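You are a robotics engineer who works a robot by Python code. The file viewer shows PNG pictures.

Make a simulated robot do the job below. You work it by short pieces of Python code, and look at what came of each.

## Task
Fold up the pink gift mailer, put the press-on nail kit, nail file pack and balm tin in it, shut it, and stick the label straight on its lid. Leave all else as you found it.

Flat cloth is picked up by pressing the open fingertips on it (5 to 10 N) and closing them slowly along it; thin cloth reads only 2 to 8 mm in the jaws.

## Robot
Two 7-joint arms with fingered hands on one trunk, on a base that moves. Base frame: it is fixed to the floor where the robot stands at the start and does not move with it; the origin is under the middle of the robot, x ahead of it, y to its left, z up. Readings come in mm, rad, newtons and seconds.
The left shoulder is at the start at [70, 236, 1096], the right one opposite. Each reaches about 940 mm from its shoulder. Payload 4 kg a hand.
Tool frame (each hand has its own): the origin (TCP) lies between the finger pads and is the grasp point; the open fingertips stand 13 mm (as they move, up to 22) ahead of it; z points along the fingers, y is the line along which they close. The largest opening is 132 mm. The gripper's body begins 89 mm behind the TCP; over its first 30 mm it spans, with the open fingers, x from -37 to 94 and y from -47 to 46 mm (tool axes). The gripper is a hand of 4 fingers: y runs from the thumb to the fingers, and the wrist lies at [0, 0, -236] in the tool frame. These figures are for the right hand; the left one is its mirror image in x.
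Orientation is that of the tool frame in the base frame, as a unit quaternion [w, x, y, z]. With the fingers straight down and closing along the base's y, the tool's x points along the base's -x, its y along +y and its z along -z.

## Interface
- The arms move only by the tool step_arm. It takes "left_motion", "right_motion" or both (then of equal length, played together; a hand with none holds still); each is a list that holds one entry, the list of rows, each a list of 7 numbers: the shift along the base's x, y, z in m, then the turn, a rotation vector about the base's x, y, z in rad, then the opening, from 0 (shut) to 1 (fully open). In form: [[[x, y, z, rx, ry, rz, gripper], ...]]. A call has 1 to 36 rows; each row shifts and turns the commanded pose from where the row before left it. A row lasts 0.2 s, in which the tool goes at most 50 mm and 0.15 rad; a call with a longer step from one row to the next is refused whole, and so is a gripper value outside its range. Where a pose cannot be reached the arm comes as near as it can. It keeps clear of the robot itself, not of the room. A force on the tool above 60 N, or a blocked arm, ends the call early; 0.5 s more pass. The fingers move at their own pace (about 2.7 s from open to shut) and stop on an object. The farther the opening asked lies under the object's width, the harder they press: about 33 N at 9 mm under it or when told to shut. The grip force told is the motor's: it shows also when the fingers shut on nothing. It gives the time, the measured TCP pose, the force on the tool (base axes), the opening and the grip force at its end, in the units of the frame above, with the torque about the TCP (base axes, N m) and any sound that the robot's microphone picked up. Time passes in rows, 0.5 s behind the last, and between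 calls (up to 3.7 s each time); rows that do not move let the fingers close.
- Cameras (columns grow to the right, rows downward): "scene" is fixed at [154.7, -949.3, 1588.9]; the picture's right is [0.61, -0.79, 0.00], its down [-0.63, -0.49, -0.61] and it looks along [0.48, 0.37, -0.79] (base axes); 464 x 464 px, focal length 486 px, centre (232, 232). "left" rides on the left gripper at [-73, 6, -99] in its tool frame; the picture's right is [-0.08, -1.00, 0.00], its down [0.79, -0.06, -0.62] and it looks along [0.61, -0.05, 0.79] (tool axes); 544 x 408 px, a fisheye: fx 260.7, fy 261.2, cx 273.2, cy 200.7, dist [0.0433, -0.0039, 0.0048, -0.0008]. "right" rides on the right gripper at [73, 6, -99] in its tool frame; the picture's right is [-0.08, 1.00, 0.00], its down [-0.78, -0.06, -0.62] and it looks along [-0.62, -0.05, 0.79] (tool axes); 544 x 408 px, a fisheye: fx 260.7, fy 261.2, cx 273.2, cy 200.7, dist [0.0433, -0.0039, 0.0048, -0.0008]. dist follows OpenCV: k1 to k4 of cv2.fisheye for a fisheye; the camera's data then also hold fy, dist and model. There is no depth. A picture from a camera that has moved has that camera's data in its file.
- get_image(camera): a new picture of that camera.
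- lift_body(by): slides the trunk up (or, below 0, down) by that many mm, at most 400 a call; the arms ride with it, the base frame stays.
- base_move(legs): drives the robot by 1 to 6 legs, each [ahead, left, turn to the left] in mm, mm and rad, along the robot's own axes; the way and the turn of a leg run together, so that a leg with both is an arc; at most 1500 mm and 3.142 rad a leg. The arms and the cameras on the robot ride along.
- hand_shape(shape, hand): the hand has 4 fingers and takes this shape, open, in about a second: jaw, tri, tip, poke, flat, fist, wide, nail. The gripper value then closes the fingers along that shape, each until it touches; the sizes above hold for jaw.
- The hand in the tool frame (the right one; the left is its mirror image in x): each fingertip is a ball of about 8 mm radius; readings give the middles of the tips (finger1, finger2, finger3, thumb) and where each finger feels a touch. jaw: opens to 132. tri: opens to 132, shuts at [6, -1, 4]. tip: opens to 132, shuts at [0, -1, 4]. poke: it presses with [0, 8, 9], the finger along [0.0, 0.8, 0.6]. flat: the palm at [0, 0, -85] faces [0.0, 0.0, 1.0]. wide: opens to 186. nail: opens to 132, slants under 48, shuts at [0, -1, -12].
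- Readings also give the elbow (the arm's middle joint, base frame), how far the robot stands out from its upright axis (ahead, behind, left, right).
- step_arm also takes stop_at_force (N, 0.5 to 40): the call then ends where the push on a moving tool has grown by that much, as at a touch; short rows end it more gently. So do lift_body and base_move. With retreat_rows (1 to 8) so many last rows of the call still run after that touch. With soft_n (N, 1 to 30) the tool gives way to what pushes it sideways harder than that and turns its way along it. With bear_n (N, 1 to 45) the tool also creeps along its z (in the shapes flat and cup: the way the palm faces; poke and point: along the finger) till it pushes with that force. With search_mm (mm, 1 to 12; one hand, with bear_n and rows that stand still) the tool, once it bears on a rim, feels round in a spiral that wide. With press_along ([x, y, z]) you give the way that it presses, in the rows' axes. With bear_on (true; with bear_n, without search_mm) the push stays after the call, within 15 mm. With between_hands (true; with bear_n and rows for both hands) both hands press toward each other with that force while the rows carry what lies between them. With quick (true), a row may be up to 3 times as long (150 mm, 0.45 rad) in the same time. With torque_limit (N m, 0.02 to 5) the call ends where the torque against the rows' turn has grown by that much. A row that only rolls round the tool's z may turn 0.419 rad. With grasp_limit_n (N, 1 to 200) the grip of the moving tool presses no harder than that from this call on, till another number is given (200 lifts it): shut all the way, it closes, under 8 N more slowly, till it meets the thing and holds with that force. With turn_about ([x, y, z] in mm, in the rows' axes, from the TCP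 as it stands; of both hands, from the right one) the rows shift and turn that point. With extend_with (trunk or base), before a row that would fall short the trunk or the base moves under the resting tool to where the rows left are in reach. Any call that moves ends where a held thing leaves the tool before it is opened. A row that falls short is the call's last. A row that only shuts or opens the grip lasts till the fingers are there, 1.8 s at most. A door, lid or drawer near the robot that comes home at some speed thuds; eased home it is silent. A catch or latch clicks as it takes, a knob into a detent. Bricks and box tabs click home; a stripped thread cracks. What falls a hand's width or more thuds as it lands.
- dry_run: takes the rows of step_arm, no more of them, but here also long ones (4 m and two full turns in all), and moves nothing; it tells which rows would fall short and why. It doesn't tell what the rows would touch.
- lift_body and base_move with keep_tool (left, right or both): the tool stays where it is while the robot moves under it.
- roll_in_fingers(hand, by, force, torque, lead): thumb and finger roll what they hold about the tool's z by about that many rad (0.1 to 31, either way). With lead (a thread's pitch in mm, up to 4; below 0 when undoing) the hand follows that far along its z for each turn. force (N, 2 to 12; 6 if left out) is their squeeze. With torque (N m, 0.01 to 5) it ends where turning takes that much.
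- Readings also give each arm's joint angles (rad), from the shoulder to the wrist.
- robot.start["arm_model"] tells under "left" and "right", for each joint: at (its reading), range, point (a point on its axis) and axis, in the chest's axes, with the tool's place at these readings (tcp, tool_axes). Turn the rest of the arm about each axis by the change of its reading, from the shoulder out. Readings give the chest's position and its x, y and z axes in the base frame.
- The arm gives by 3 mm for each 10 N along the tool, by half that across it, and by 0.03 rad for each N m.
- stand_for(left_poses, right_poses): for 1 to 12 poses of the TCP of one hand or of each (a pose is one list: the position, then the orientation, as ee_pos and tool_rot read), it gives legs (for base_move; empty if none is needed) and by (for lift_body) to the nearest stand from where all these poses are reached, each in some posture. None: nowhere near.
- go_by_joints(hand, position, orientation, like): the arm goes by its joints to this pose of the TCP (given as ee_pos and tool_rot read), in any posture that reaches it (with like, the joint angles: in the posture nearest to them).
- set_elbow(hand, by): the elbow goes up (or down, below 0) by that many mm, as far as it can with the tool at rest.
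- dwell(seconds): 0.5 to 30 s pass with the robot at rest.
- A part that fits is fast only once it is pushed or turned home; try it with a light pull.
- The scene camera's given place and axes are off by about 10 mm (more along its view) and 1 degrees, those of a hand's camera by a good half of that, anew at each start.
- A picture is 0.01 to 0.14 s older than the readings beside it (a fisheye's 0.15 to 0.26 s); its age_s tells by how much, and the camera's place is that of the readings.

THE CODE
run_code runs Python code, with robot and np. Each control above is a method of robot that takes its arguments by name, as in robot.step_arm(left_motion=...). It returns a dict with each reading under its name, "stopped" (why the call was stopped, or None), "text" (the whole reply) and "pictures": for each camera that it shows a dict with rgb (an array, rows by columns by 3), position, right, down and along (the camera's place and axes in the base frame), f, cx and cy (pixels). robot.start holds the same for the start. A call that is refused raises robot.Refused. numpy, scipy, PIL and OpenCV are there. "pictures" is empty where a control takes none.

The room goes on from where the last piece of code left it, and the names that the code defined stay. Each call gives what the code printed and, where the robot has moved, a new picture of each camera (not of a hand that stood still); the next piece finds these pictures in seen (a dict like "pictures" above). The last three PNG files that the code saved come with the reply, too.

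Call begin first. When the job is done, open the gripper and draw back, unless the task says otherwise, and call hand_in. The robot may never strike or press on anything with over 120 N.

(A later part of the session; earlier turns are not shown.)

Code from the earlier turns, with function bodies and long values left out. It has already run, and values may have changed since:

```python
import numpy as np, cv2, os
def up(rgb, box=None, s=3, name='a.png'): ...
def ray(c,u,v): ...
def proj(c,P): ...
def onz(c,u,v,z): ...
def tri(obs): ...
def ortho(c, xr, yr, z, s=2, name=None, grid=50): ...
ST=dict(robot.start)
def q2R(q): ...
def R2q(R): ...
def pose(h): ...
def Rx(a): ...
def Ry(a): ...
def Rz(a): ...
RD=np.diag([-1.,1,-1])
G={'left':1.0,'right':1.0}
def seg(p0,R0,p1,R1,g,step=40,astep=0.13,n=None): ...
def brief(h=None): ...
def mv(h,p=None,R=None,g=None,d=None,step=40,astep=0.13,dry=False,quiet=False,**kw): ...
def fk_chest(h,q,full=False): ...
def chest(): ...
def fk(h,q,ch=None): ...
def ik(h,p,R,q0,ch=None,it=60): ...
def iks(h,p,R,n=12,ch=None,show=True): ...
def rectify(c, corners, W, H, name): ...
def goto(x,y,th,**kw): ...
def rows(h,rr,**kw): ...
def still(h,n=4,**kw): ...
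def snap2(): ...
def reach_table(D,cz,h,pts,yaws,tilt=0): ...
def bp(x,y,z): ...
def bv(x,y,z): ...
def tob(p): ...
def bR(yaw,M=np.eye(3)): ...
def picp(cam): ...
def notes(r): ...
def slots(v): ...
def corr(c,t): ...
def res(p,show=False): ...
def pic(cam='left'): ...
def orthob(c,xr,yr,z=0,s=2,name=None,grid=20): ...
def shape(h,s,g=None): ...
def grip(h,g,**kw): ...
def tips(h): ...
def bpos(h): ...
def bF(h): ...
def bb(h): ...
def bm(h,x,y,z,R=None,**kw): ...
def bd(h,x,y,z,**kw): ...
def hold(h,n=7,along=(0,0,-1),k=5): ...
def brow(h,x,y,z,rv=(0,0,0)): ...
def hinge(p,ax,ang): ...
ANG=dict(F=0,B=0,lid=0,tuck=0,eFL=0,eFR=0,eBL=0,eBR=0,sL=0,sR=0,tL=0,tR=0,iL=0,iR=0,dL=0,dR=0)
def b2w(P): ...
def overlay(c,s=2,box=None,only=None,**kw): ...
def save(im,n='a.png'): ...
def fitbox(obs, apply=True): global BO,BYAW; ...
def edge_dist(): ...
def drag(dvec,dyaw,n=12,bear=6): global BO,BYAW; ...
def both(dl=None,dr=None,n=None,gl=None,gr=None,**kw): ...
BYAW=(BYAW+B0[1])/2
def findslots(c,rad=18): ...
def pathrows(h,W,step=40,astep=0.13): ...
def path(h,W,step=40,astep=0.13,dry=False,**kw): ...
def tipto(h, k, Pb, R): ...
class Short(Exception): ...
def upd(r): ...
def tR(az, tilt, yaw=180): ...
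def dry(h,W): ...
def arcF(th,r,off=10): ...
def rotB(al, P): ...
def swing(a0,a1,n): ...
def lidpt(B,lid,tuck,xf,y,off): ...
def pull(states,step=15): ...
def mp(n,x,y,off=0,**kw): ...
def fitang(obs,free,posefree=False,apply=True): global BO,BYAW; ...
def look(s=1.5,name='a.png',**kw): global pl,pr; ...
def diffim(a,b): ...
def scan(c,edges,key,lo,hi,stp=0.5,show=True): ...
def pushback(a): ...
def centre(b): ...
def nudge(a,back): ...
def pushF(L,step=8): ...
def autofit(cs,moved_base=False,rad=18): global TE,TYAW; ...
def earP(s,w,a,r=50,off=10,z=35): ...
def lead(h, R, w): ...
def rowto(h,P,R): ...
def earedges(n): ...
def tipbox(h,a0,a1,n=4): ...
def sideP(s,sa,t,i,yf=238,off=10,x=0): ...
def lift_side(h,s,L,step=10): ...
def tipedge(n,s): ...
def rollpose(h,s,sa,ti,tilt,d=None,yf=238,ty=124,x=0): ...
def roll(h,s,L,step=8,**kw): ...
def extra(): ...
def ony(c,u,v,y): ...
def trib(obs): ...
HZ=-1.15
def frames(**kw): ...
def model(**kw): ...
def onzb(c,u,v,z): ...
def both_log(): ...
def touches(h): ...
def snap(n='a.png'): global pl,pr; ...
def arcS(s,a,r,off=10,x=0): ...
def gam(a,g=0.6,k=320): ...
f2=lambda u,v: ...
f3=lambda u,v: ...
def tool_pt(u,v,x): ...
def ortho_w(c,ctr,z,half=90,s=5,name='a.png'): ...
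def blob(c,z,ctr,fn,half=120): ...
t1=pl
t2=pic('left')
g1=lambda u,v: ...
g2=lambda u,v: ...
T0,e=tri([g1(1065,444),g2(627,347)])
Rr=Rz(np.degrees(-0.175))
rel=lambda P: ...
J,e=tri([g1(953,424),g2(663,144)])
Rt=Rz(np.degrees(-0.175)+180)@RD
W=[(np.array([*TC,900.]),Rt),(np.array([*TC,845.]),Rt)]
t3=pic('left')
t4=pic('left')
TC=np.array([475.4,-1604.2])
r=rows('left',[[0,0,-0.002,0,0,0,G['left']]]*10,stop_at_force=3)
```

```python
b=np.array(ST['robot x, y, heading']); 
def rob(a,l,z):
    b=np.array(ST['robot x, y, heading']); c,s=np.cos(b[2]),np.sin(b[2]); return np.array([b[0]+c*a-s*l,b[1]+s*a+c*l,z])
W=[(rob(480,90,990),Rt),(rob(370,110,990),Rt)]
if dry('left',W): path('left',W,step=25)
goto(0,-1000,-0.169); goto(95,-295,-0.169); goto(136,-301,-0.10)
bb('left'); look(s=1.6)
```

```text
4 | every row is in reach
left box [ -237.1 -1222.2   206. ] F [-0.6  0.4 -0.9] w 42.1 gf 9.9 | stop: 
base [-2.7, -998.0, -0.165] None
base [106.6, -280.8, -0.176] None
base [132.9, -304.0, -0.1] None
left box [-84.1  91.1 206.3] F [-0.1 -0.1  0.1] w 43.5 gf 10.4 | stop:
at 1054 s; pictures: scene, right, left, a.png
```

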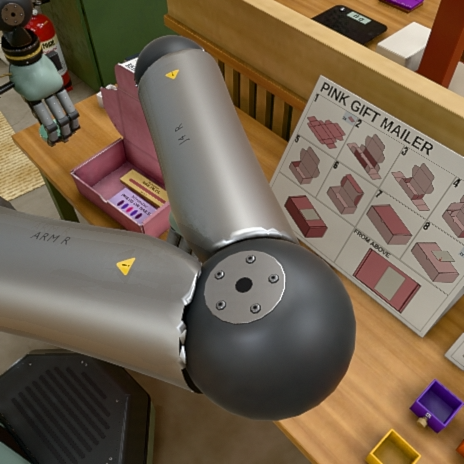

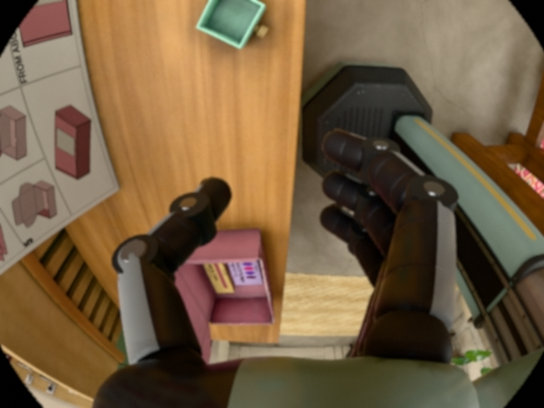

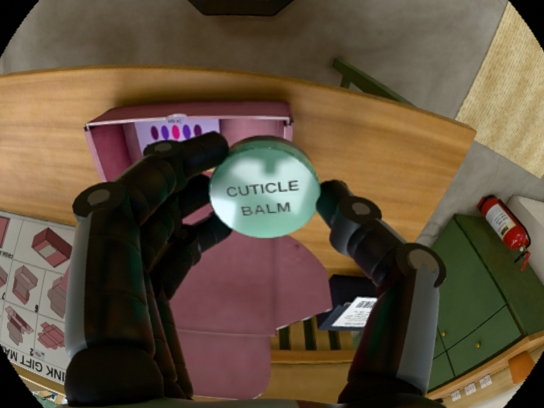

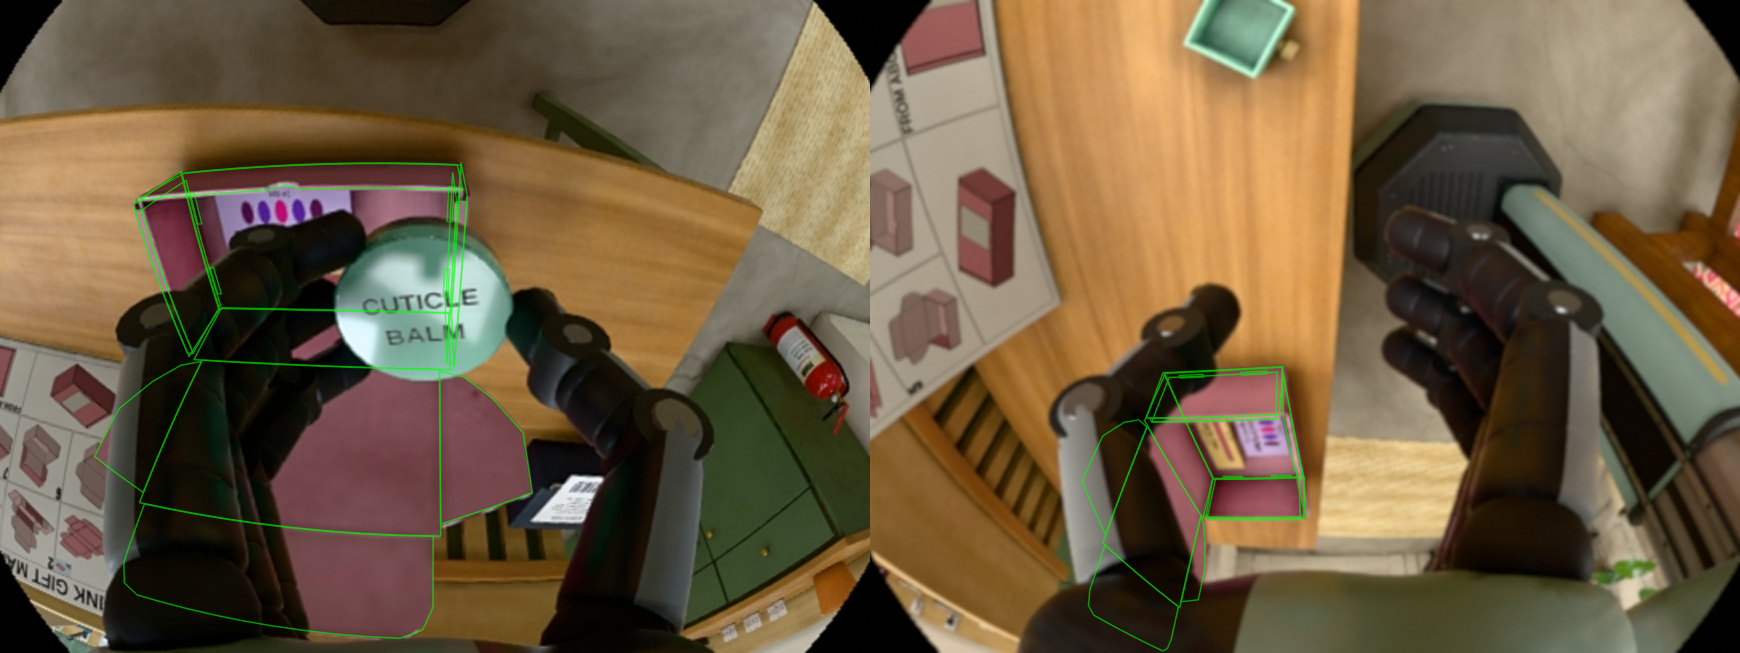

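```python
RT=tR(90,30,90); print(RT.round(2))
W=[(bp(-27,55,150),tR(90,15,90)),(bp(-27,58,105),RT)]
ok=dry('left',W+[(bp(-27,58,38),RT)])
if ok: path('left',W,step=20); still('left',2); look(s=1.6); print(tips('left'))
```

```text
[[ 1.   -0.05  0.03]
 [-0.06 -0.86  0.5 ]
 [-0.   -0.5  -0.87]]
3 | every row is in reach
left box [-29.6  57.8 105.1] F [ 0.2 -0.1  0. ] w 43.5 gf 10.1 | stop: 
[[-52.2  38.1  88.7]
 [-28.3  32.1  82.9]
 [ -5.7  38.5  88.3]
 [-30.1  86.9 118.5]]
at 1056 s; pictures: scene, left, a.png
```

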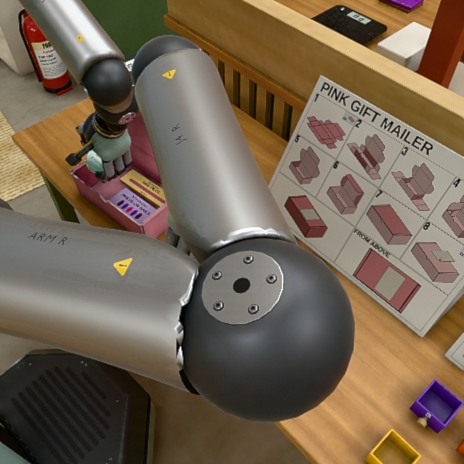

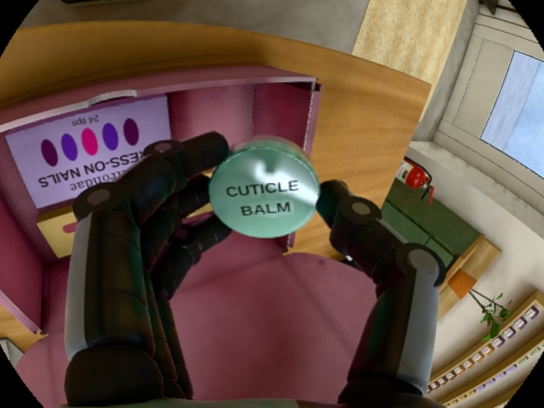

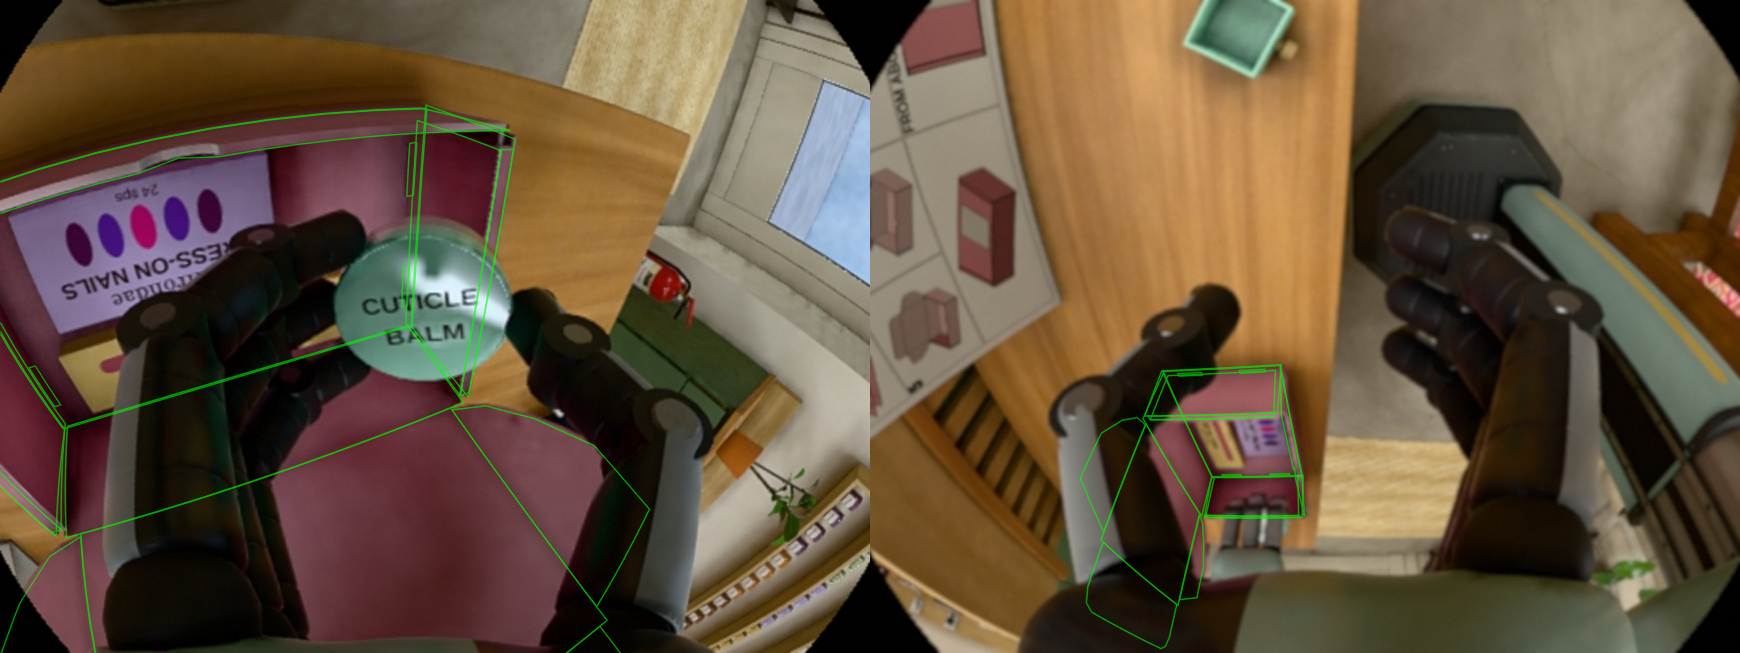

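```python
path('left',[(bp(-26,57,65),RT),(bp(-26,57,47),RT)],step=6,stop_at_force=3); still('left',2); print(tips('left'))
grip('left',0.46); still('left',4); bb('left'); extra()
path('left',[(bp(-26,52,65),RT),(bp(-27,45,115),RT),(bp(-30,20,140),bR(180))],step=12); grip('left',1.0)
pl=pic('left'); orthob(pl,(-80,80),(-120,120),13,4,'a.png',grid=10);
```

```text
left box [-25.4  58.1  46.6] F [ 0.2 -0.6 -0.7] w 43.4 gf 10.1 | stop: 
[[-48.8  38.2  30.4]
 [-24.9  32.1  24.4]
 [ -2.3  38.6  29.5]
 [-26.3  86.9  60.3]]
left box [-25.5  57.9  46.9] F [-0.1 -0.2  0. ] w 60.2 gf 0.1 | stop: 
[]
left box [-29.5  20.3 140.6] F [-0.6  0.8 -0.2] w 60.8 gf 0.0 | stop:
at 1067 s; pictures: scene, left, a.png
```

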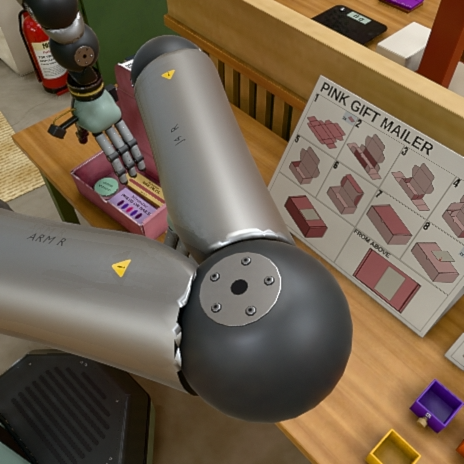

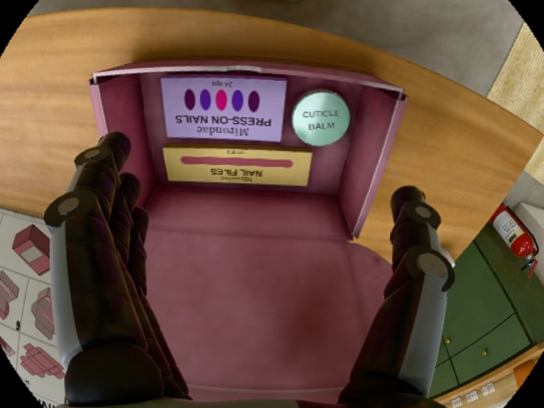

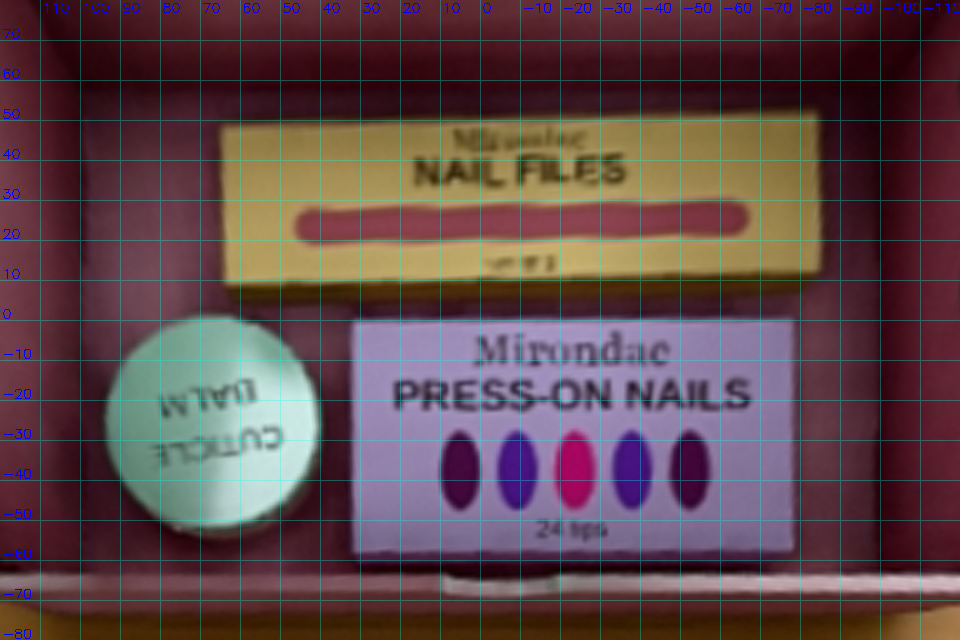

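```python
def tuckpose(th,lid=None,a=31,y=80,tilt=90):
    kw=dict(tuck=th); 
    if lid is not None: kw['lid']=lid
    T=frames(**kw)['tuck']; P=(T@np.array([272+a,y,HZ,1]))[:3]; n=T[:3,2]; e=T[:3,0]   # n: inner normal
    ty=-n; tz=np.array([0,-1.,0])*np.sin(np.radians(tilt))-e*np.cos(np.radians(tilt)); tx=np.cross(ty,tz)
    return (bp(*P),Rz(BYAW)@np.c_[tx,ty,tz])
for th in (0,50,100): w=tuckpose(th); print(tob(w[0]).round(),w[1].round(2).tolist())
w0=tuckpose(0,y=135)
W=[(bp(-40,120,170),bR(180)),(bp(-30,230,200),tR(-90,45,270)),(bp(0,240,230),tR(-90,90,270)),(bp(50,220,235),tuckpose(50)[1]),tuckpose(0,y=210),w0]+[tuckpose(t) for t in (0,25,50,75,100)]
dry('left',W)
RH=tR(90,12,270)
W2=[(bp(-90,-230,170),bR(45)),(bp(-40,-125,130),RH),(bp(-33,-111,55),RH)]
dry('right',W2)
```

```text
[ 83.  80. 233.] [[-0.06, 1.0, -0.06], [0.0, -0.06, -1.0], [-1.0, -0.06, -0.0]]
[ 59.  80. 223.] [[0.72, 0.69, -0.06], [-0.04, -0.04, -1.0], [-0.69, 0.73, -0.0]]
[ 51.  80. 198.] [[0.99, -0.11, -0.06], [-0.06, 0.01, -1.0], [0.11, 0.99, 0.0]]
21 | every row is in reach
6 | every row is in reach
at 1067 s; pictures: scene
```

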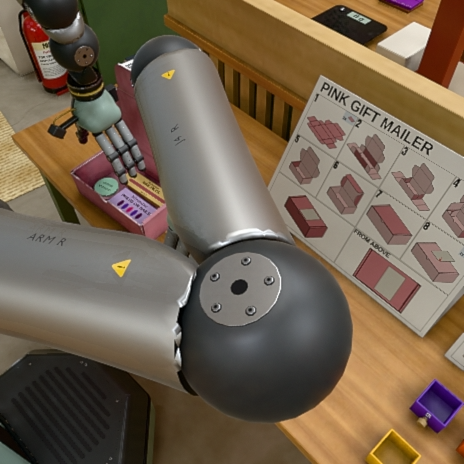

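```python
G['left']=0.35
path('left',[(bp(-40,120,170),bR(180)),(bp(-30,230,200),tR(-90,45,270)),(bp(0,240,230),tR(-90,90,270)),(bp(50,220,235),tuckpose(50)[1]),tuckpose(0,y=200),tuckpose(0,y=135)])
G['right']=0.3
path('right',[(bp(-90,-230,170),bR(45)),(bp(-40,-120,110),RH),(bp(-33,-115,92),RH)])
still('right',2); look(s=1.6); print(tips('left'),tips('right'))
```

```text
left box [ 83.6 134.8 233.3] F [-0.5 -0.9  0. ] w 46.3 gf 0.0 | stop: 
right box [ -30.9 -116.1   90.4] F [ 0.2 -0.4 -0.5] w 40.2 gf 0.1 | stop: 
[[115.1 131.  253.5]
 [113.5 130.7 230. ]
 [112.  130.  206.6]
 [ 49.7 133.1 234.1]] [[ -53.8  -87.7   91.1]
 [ -30.6  -87.6   91.9]
 [  -7.8  -88.5   91.5]
 [ -30.6 -143.6   82.2]]
at 1078 s; pictures: scene, right, left, a.png
```

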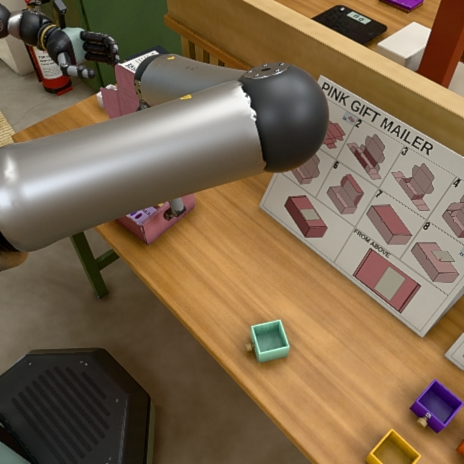

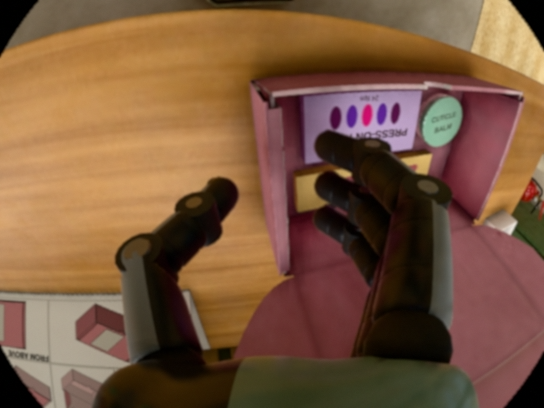

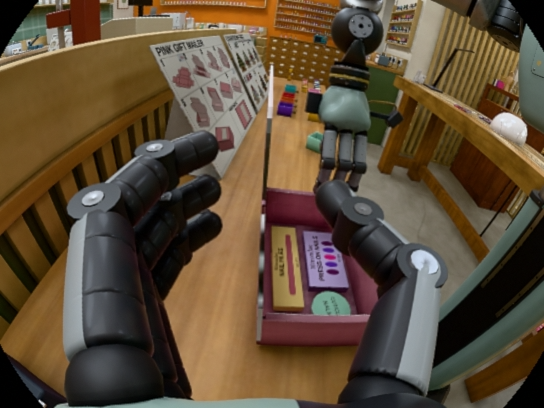

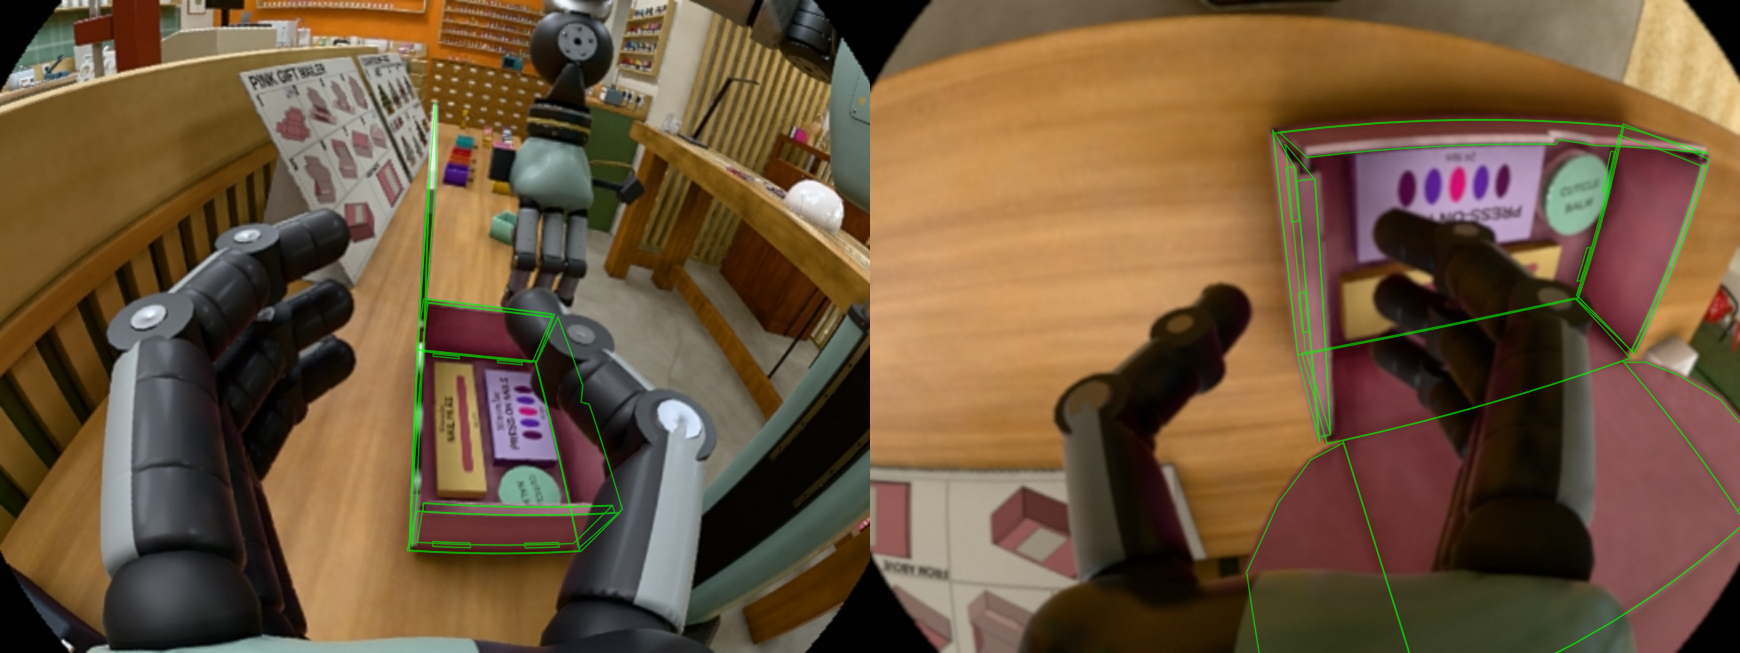

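```python
path('right',[(bp(-33,-112,57),tR(90,8,270))],step=8,stop_at_force=3)
grip('right',0.14); grip('right',0.0,grasp_limit_n=24); still('right',2); bb('right')
hold('right',7,k=6); touches('right')
path('left',[tuckpose(0,y=80)],step=12,stop_at_force=3)
grip('left',0.1); grip('left',0.0,grasp_limit_n=200); still('left',3); bb('left'); touches('left'); bb('right')
look(s=1.6)
```

```text
right box [ -32.5 -112.9   58.4] F [0.9 0.3 0.5] w 40.2 gf 0.0 | stop: 
right box [ -32.6 -112.9   58.4] F [0.  0.4 0.1] w 5.7 gf 24.6 | stop: 
right box [ -33.3 -111.9   59.9] F [ 0.  -0.3  6.2] w 5.9 gf 24.5 | stop: 
right 0 touch [ -55.7 -105.4   56.6] dir [ 0.01 -1.   -0.07] r 4.2
right 1 touch [ -33.1 -107.8   56.6] dir [ 0.03 -1.    0.01] r 6.7
right 2 touch [ -10.8 -107.6   56.7] dir [-0.05 -1.    0.05] r 6.3
right 3 touch [ -33.3 -117.    56.2] dir [0.04 0.99 0.15] r 6.4
left box [ 84.8  78.6 234.5] F [0.9 0.1 0.3] w 46.3 gf 0.1 | stop: 
left box [ 83.9  78.6 233.2] F [-0.2 -1.3  0. ] w 0.6 gf 33.0 | stop: 
left 0 touch [ 86.1  74.8 256.6] dir [-1.   -0.06  0.  ] r 5.9
left 1 touch [ 84.9  73.3 233. ] dir [-0.99  0.09  0.11] r 4.9
left 2 touch [ 84.   73.2 210.8] dir [-0.89 -0.2   0.41] r 4.8
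left 3 touch [ 82.4  75.5 233.3] dir [ 0.99 -0.11 -0.03] r 6.7
right box [ -33.3 -112.1   59.9] F [0.2 0.4 6.1] w 5.9 gf 24.3 | stop:
at 1091 s; pictures: scene, right, left, a.png
```

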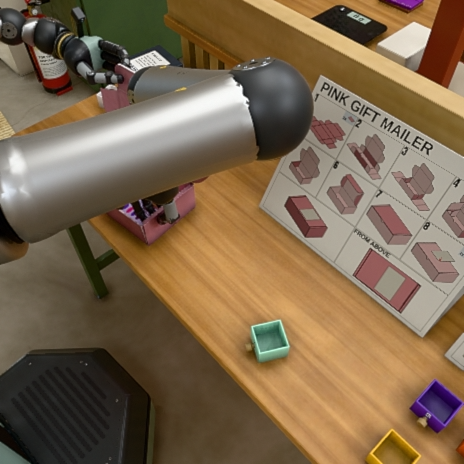

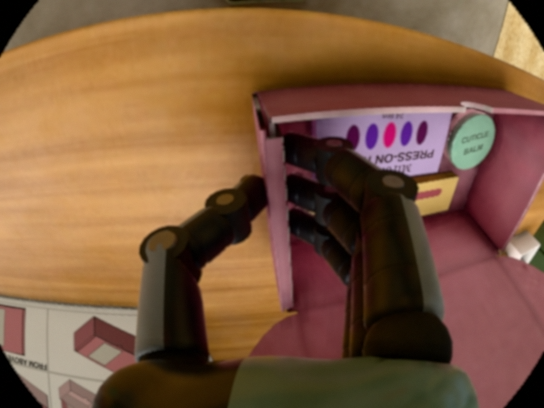

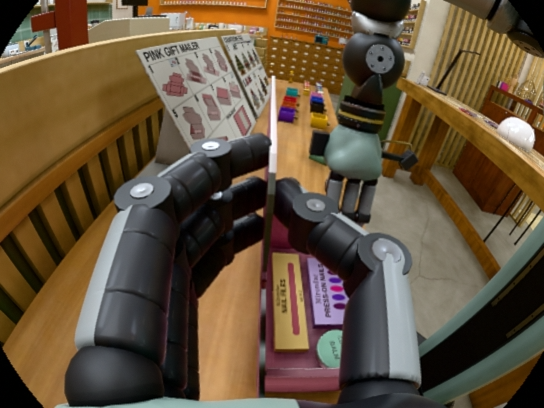

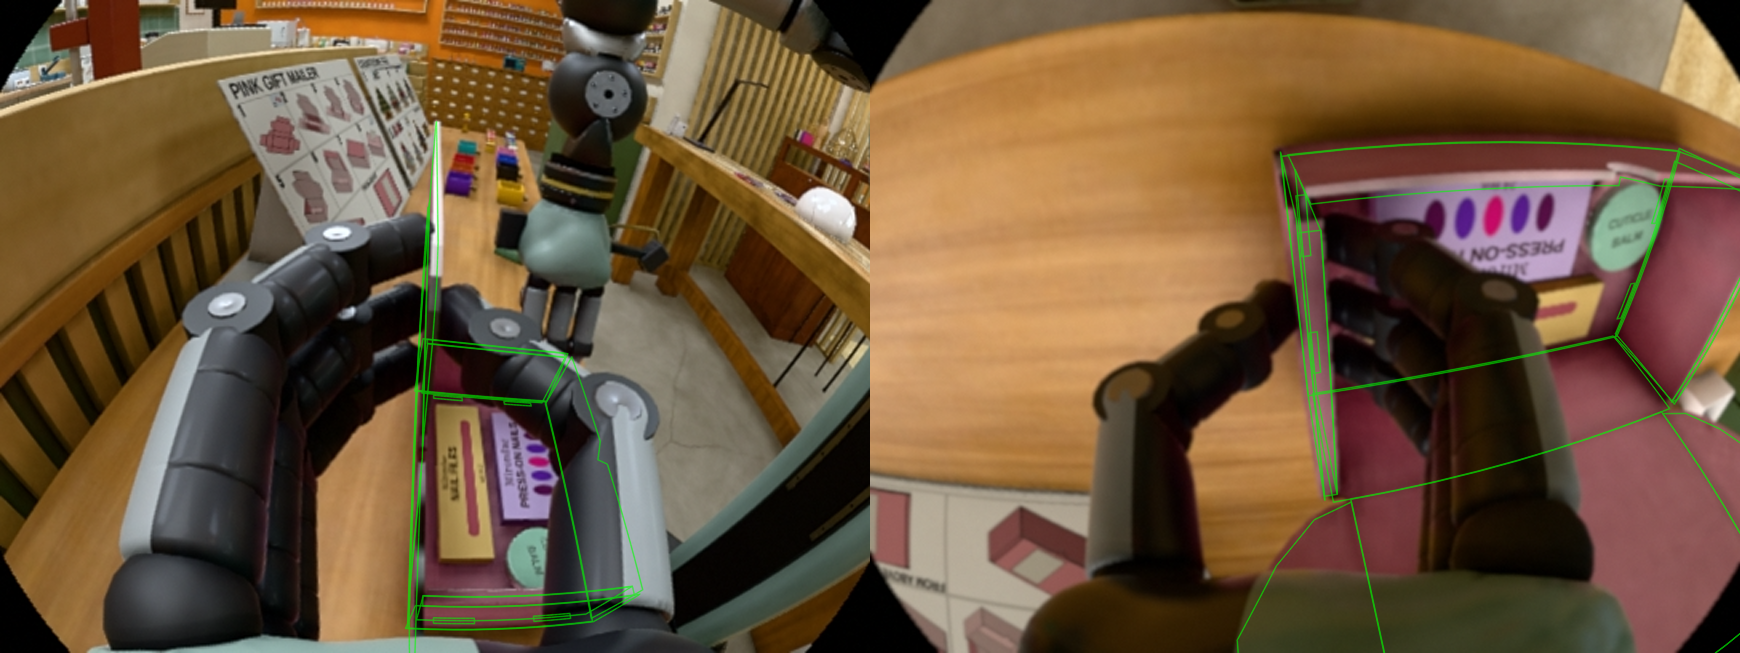

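```python
for th in (15,30,45,60):
    path('left',[tuckpose(th-7.5),tuckpose(th)],step=5,astep=0.07); still('left',3)
    print(th,'F',bF('left'),'T',(Rz(BYAW).T@np.array(ST['left_ft_torque'])).round(2),'w',ST['left_width'],np.array(ST['left_fingertips'])[:,1],'R',bF('right'))
    if np.linalg.norm(bF('left'))>12: break
look(s=1.6,tuck=th)
```

```text
left box [ 76.   79.1 233.4] F [-1.3 -3.5  3.4] w 0.5 gf 33.0 | stop: 
15 F [-1.  -2.8  3.5] T [-0.11  0.17  0.03] w 0.5 [ 8.3  5.9  4.6 -8. ] R [-0.1  0.3  6.9]
left box [ 66.1  79.5 231.7] F [-2.5 -2.9  5. ] w 0.2 gf 33.0 | stop: 
30 F [-2.  -3.   5.6] T [-0.14  0.25  0.  ] w 0.2 [ 8.3  5.9  4.7 -8. ] R [0.7 0.4 6.7]
left box [ 60.9  79.2 226.9] F [-1.1 -3.1  9.5] w 0.0 gf 33.6 | stop: 
45 F [-1.3 -3.3  8.8] T [-0.13  0.07  0.03] w 0.0 [ 8.3  5.9  4.7 -8. ] R [0.8 1.  6.1]
left box [ 56.7  79.8 219.1] F [-1.6 -4.8  7.9] w 0.0 gf 33.6 | stop: 
60 F [-1.2 -4.6  8.2] T [-0.05  0.03  0.06] w 0.0 [ 7.5  6.8  6.2 -8. ] R [0.7 1.1 6.7]
at 1100 s; pictures: scene, left, a.png
```

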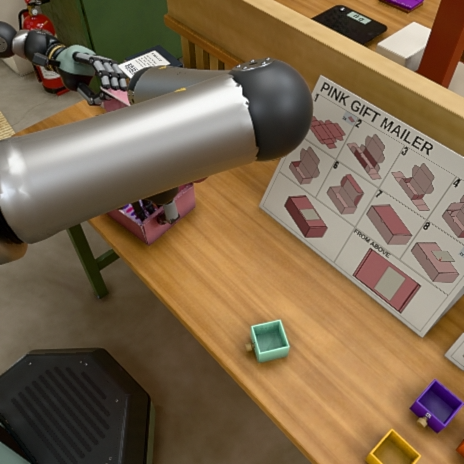

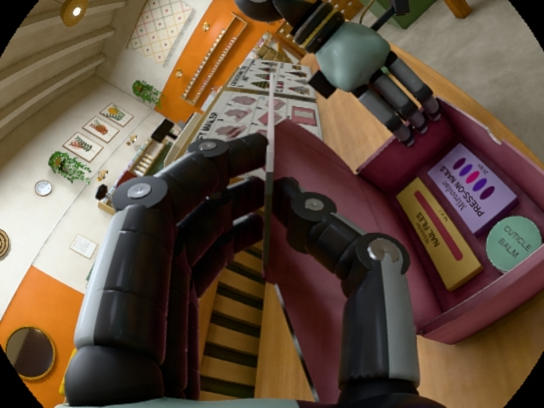

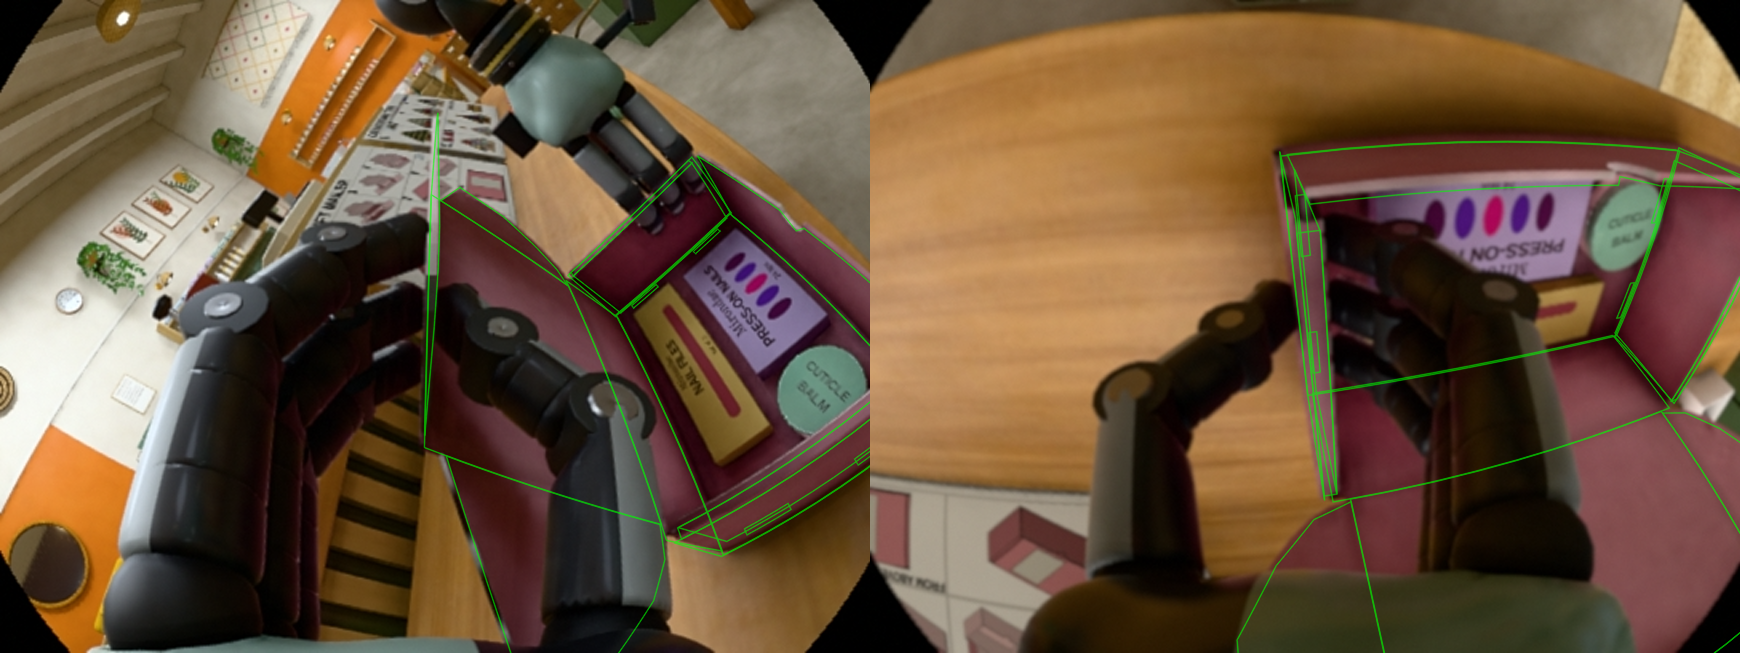

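```python
def tp(th,dz=0,**kw):
    w=tuckpose(th,**kw); return (w[0]+[0,0,dz],w[1])
for th in (73,85,97):
    path('left',[tp(th-6,0.5),tp(th,0.5)],step=5,astep=0.07); still('left',3)
    print(th,'F',bF('left'),'T',(Rz(BYAW).T@np.array(ST['left_ft_torque'])).round(2),'w',ST['left_width'],np.array(ST['left_fingertips'])[:,1],'R',bF('right'))
    if np.linalg.norm(bF('left'))>14: break
look(s=1.6,tuck=th)
path('left',[tp(85,1),tp(72,1)],step=5,astep=0.07); grip('left',0.25); still('left',2)
path('left',[tp(72,1,y=150)],step=12); still('left',2)
look(s=1.6,tuck=70,name='b.png')
```

```text
left box [ 52.5  79.3 212.9] F [-1.4 -4.7  6.1] w 0.0 gf 32.6 | stop: 
73 F [-0.7 -5.   6.7] T [-0.08  0.01  0.03] w 0.0 [ 7.5  6.   6.2 -8. ] R [0.6 1.2 6.8]
left box [ 51.3  79.6 206.7] F [-1.2 -5.2  4.8] w 0.0 gf 33.1 | stop: 
85 F [-1.5 -5.1  4.6] T [-0.09  0.01  0.08] w 0.0 [ 7.5  6.   6.2 -8. ] R [0.2 1.8 7.1]
left box [ 49.7  80.1 199.9] F [-0.7 -5.   2.8] w 0.0 gf 33.0 | stop: 
97 F [-0.7 -5.1  3.4] T [-0.07  0.04  0.02] w 0.0 [ 7.5  6.   6.2 -8. ] R [0.1 1.1 7.3]
left box [ 53.4  81.5 213.9] F [-0.2 -4.6  1.7] w 0.0 gf 32.6 | stop: 
left box [ 53.6 151.7 212.3] F [0.2 0.1 0.1] w 33.9 gf 0.0 | stop:
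at 1112 s; pictures: scene, left, a.png, b.png
```

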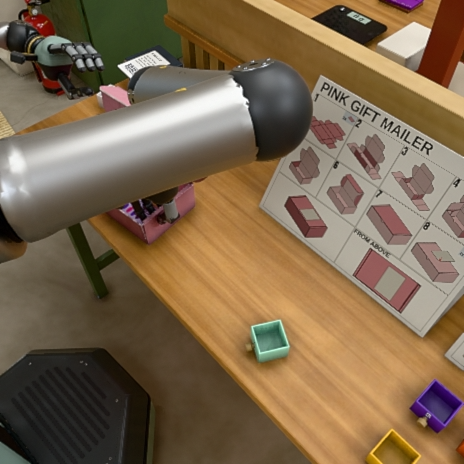

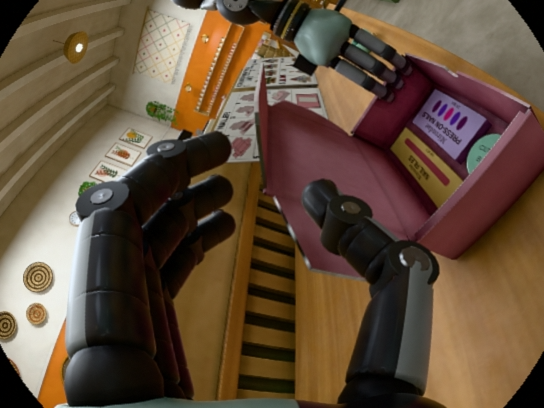

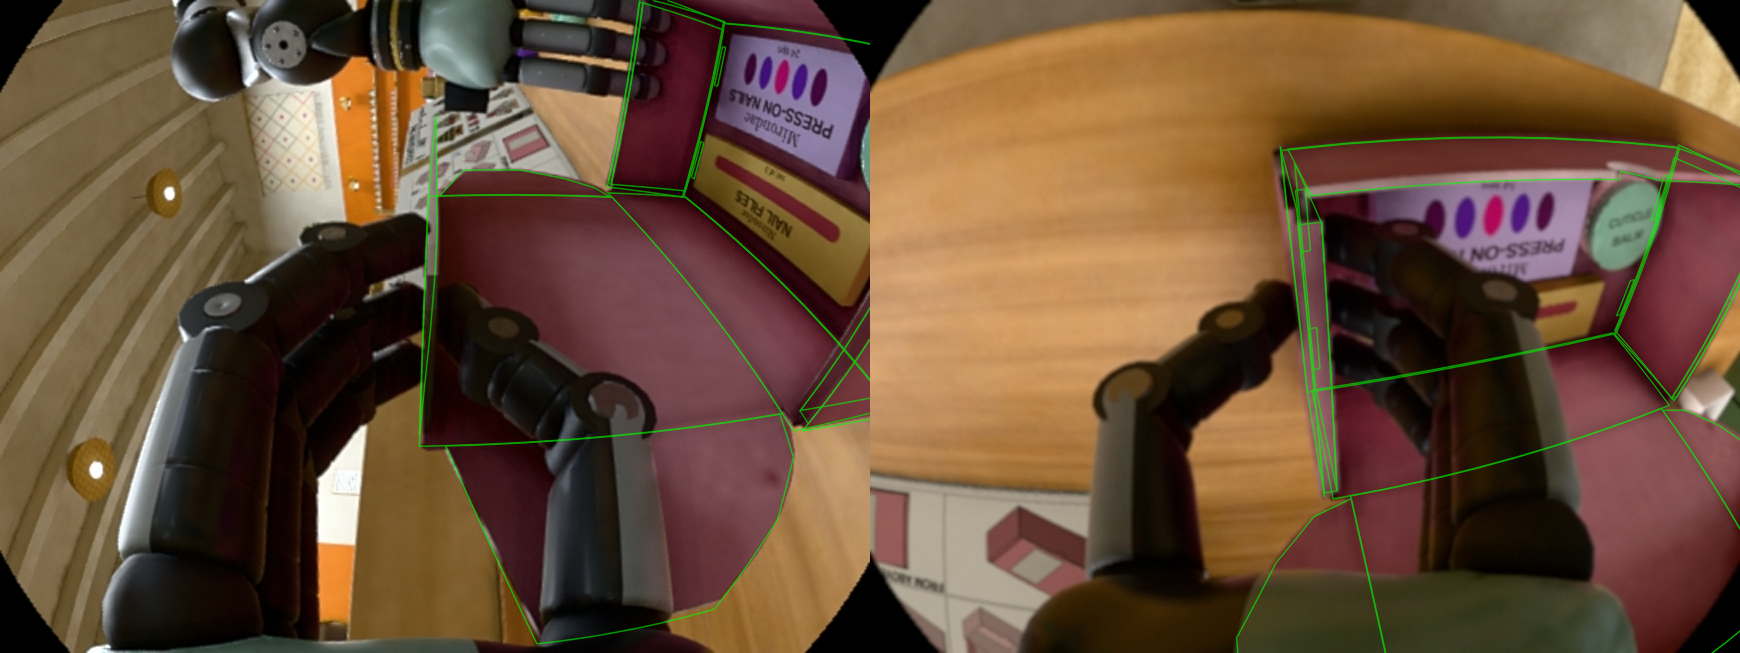

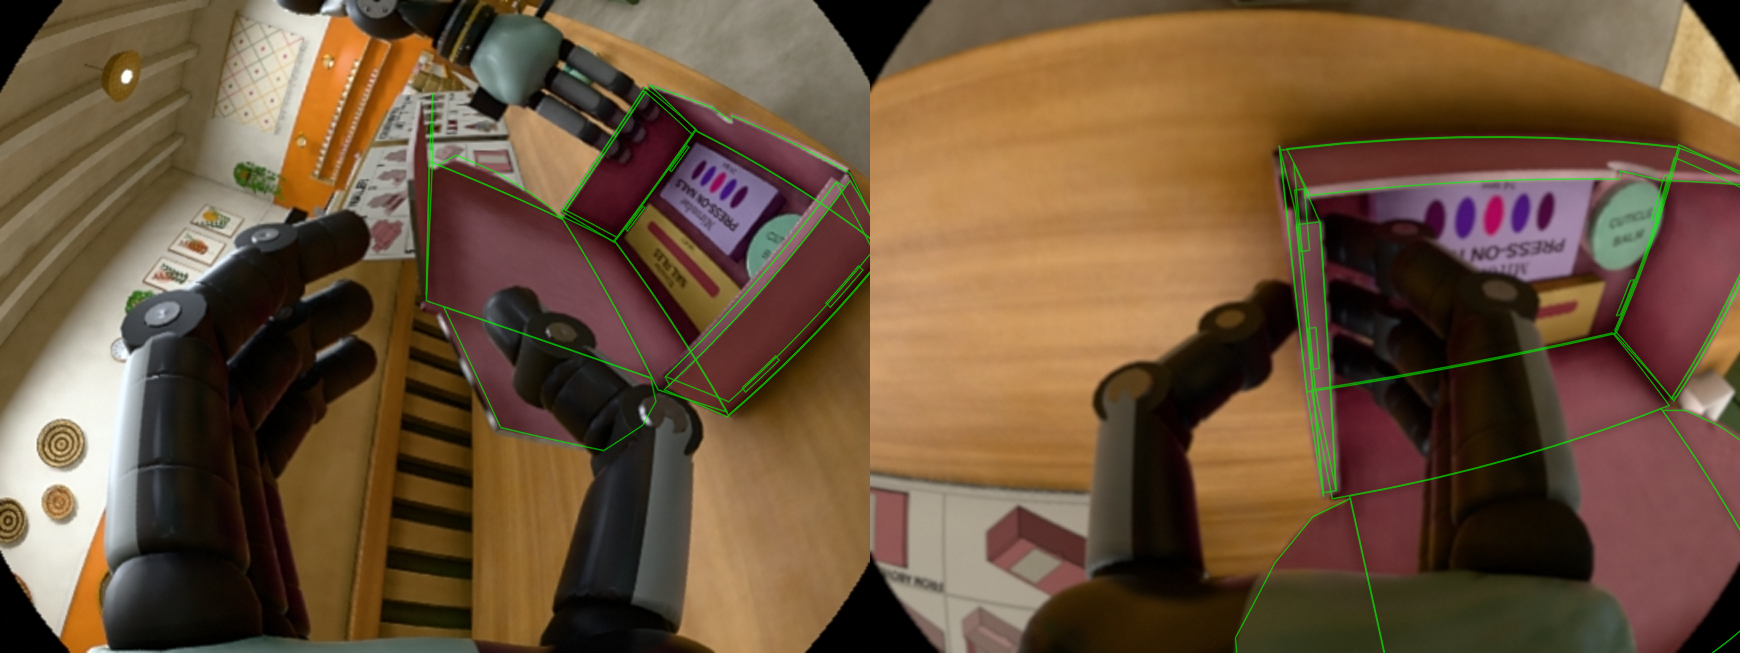

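```python
ANG['tuck']=65
def Rside(s):   # hand level, pointing at the box from side s, fingers on the far side
    tz=np.array([0,-s,0.]); ty=np.array([1.,0,0]); return Rz(BYAW)@np.c_[np.cross(ty,tz),ty,tz]
def flapP(s,ph,r=42,xf=198,off=9.5,**kw):
    n='dL' if s>0 else 'dR'
    return mp(n,xf,s*(102+r),-off,**{n:ph},**kw)
print([flapP(1,a).round() for a in (0,45,90,118)])
RS=Rside(1); G['left']=0.33
P0=flapP(1,-12)
W=[tp(72,1,y=215),(bp(60,225,170),tuckpose(35)[1]),tipto('left',1,(P0[0]+5,215,P0[2]),RS)]
ok=dry('left',W+[tipto('left',1,flapP(1,a),RS) for a in (0,60,118)])
if ok:
    path('left',W); still('left',2); path('left',[tipto('left',1,P0,RS)],step=10,stop_at_force=3)
    path('left',[tipto('left',1,flapP(1,a),RS) for a in (0,15,30,45)],step=6); still('left',3); bb('left'); touches('left')
    look(s=1.6,dL=45)
```

```text
[array([ 85., 144., 128.]), array([ 53., 138., 130.]), array([ 35., 110., 131.]), array([ 36.,  90., 131.])]
8 | every row is in reach
left box [ 73.5 219.4 126.1] F [ 0.4 -0.1  0.4] w 44.4 gf 0.0 | stop: 
left box [ 62.7 146.5 128.5] F [-0.  -0.9 -0.2] w 44.4 gf 0.0 | stop: 
left box [ 24.9 143.3 128. ] F [1.9 1.2 0.5] w 44.9 gf 0.1 | stop: 
left box [ 25.1 143.5 128. ] F [ 2.1  2.2 -0.2] w 44.2 gf 0.1 | stop: 
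left 2 touch [ 48.  136.6 103.7] dir [-0.95 -0.25 -0.21] r 8.0
at 1122 s; pictures: scene, left, a.png
```

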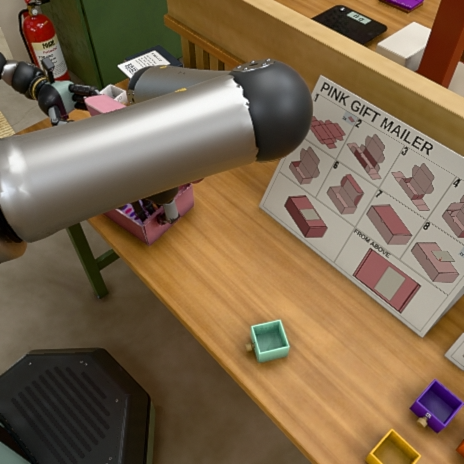

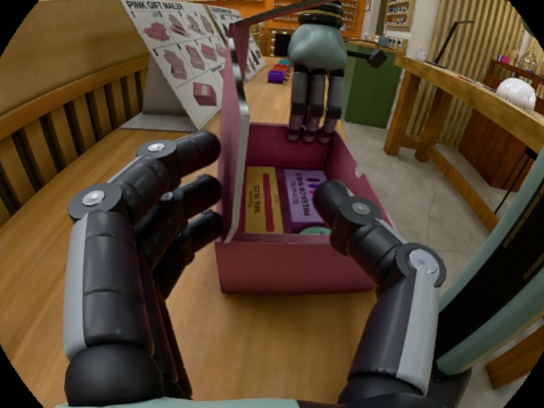

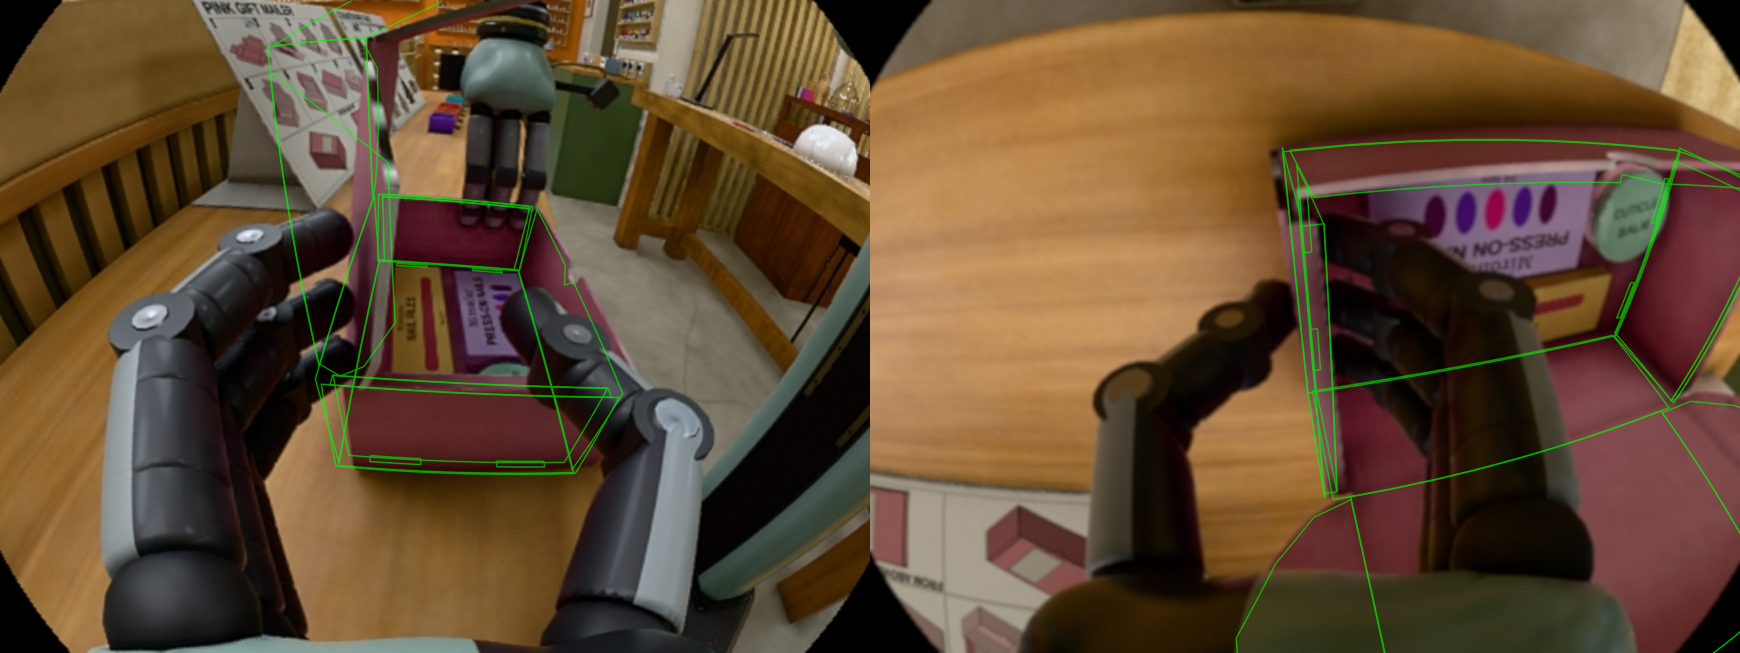

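```python
path('left',[tipto('left',1,flapP(1,a),RS) for a in (20,0,-15)],step=8); still('left',2)
grip('right',0.3,grasp_limit_n=200); bd('right',0,0,50,step=15)
RP=tR(0,22,90); G['right']=0.05
W=[(bp(-45,-80,140),bR(30)),(bp(-40,-30,130),tR(0,10,70)),(bp(-5,-10,100),RP)]
if dry('right',W+[tipto('right',1,(22,-10,17),RP)]): path('right',W,step=25); still('right',2)
look(s=1.6)
```

```text
left box [ 64.  143.7 128.2] F [-0.1  0.5 -0.5] w 44.2 gf 0.1 | stop: 
right box [ -34.2 -111.3  105.4] F [-0.2 -0.  -0.1] w 39.2 gf 0.0 | stop: 
7 | every row is in reach
right box [ -4.3 -11.5 100. ] F [-0.1  0.3 -0.5] w 6.6 gf 0.0 | stop:
at 1131 s; pictures: scene, right, left, a.png
```

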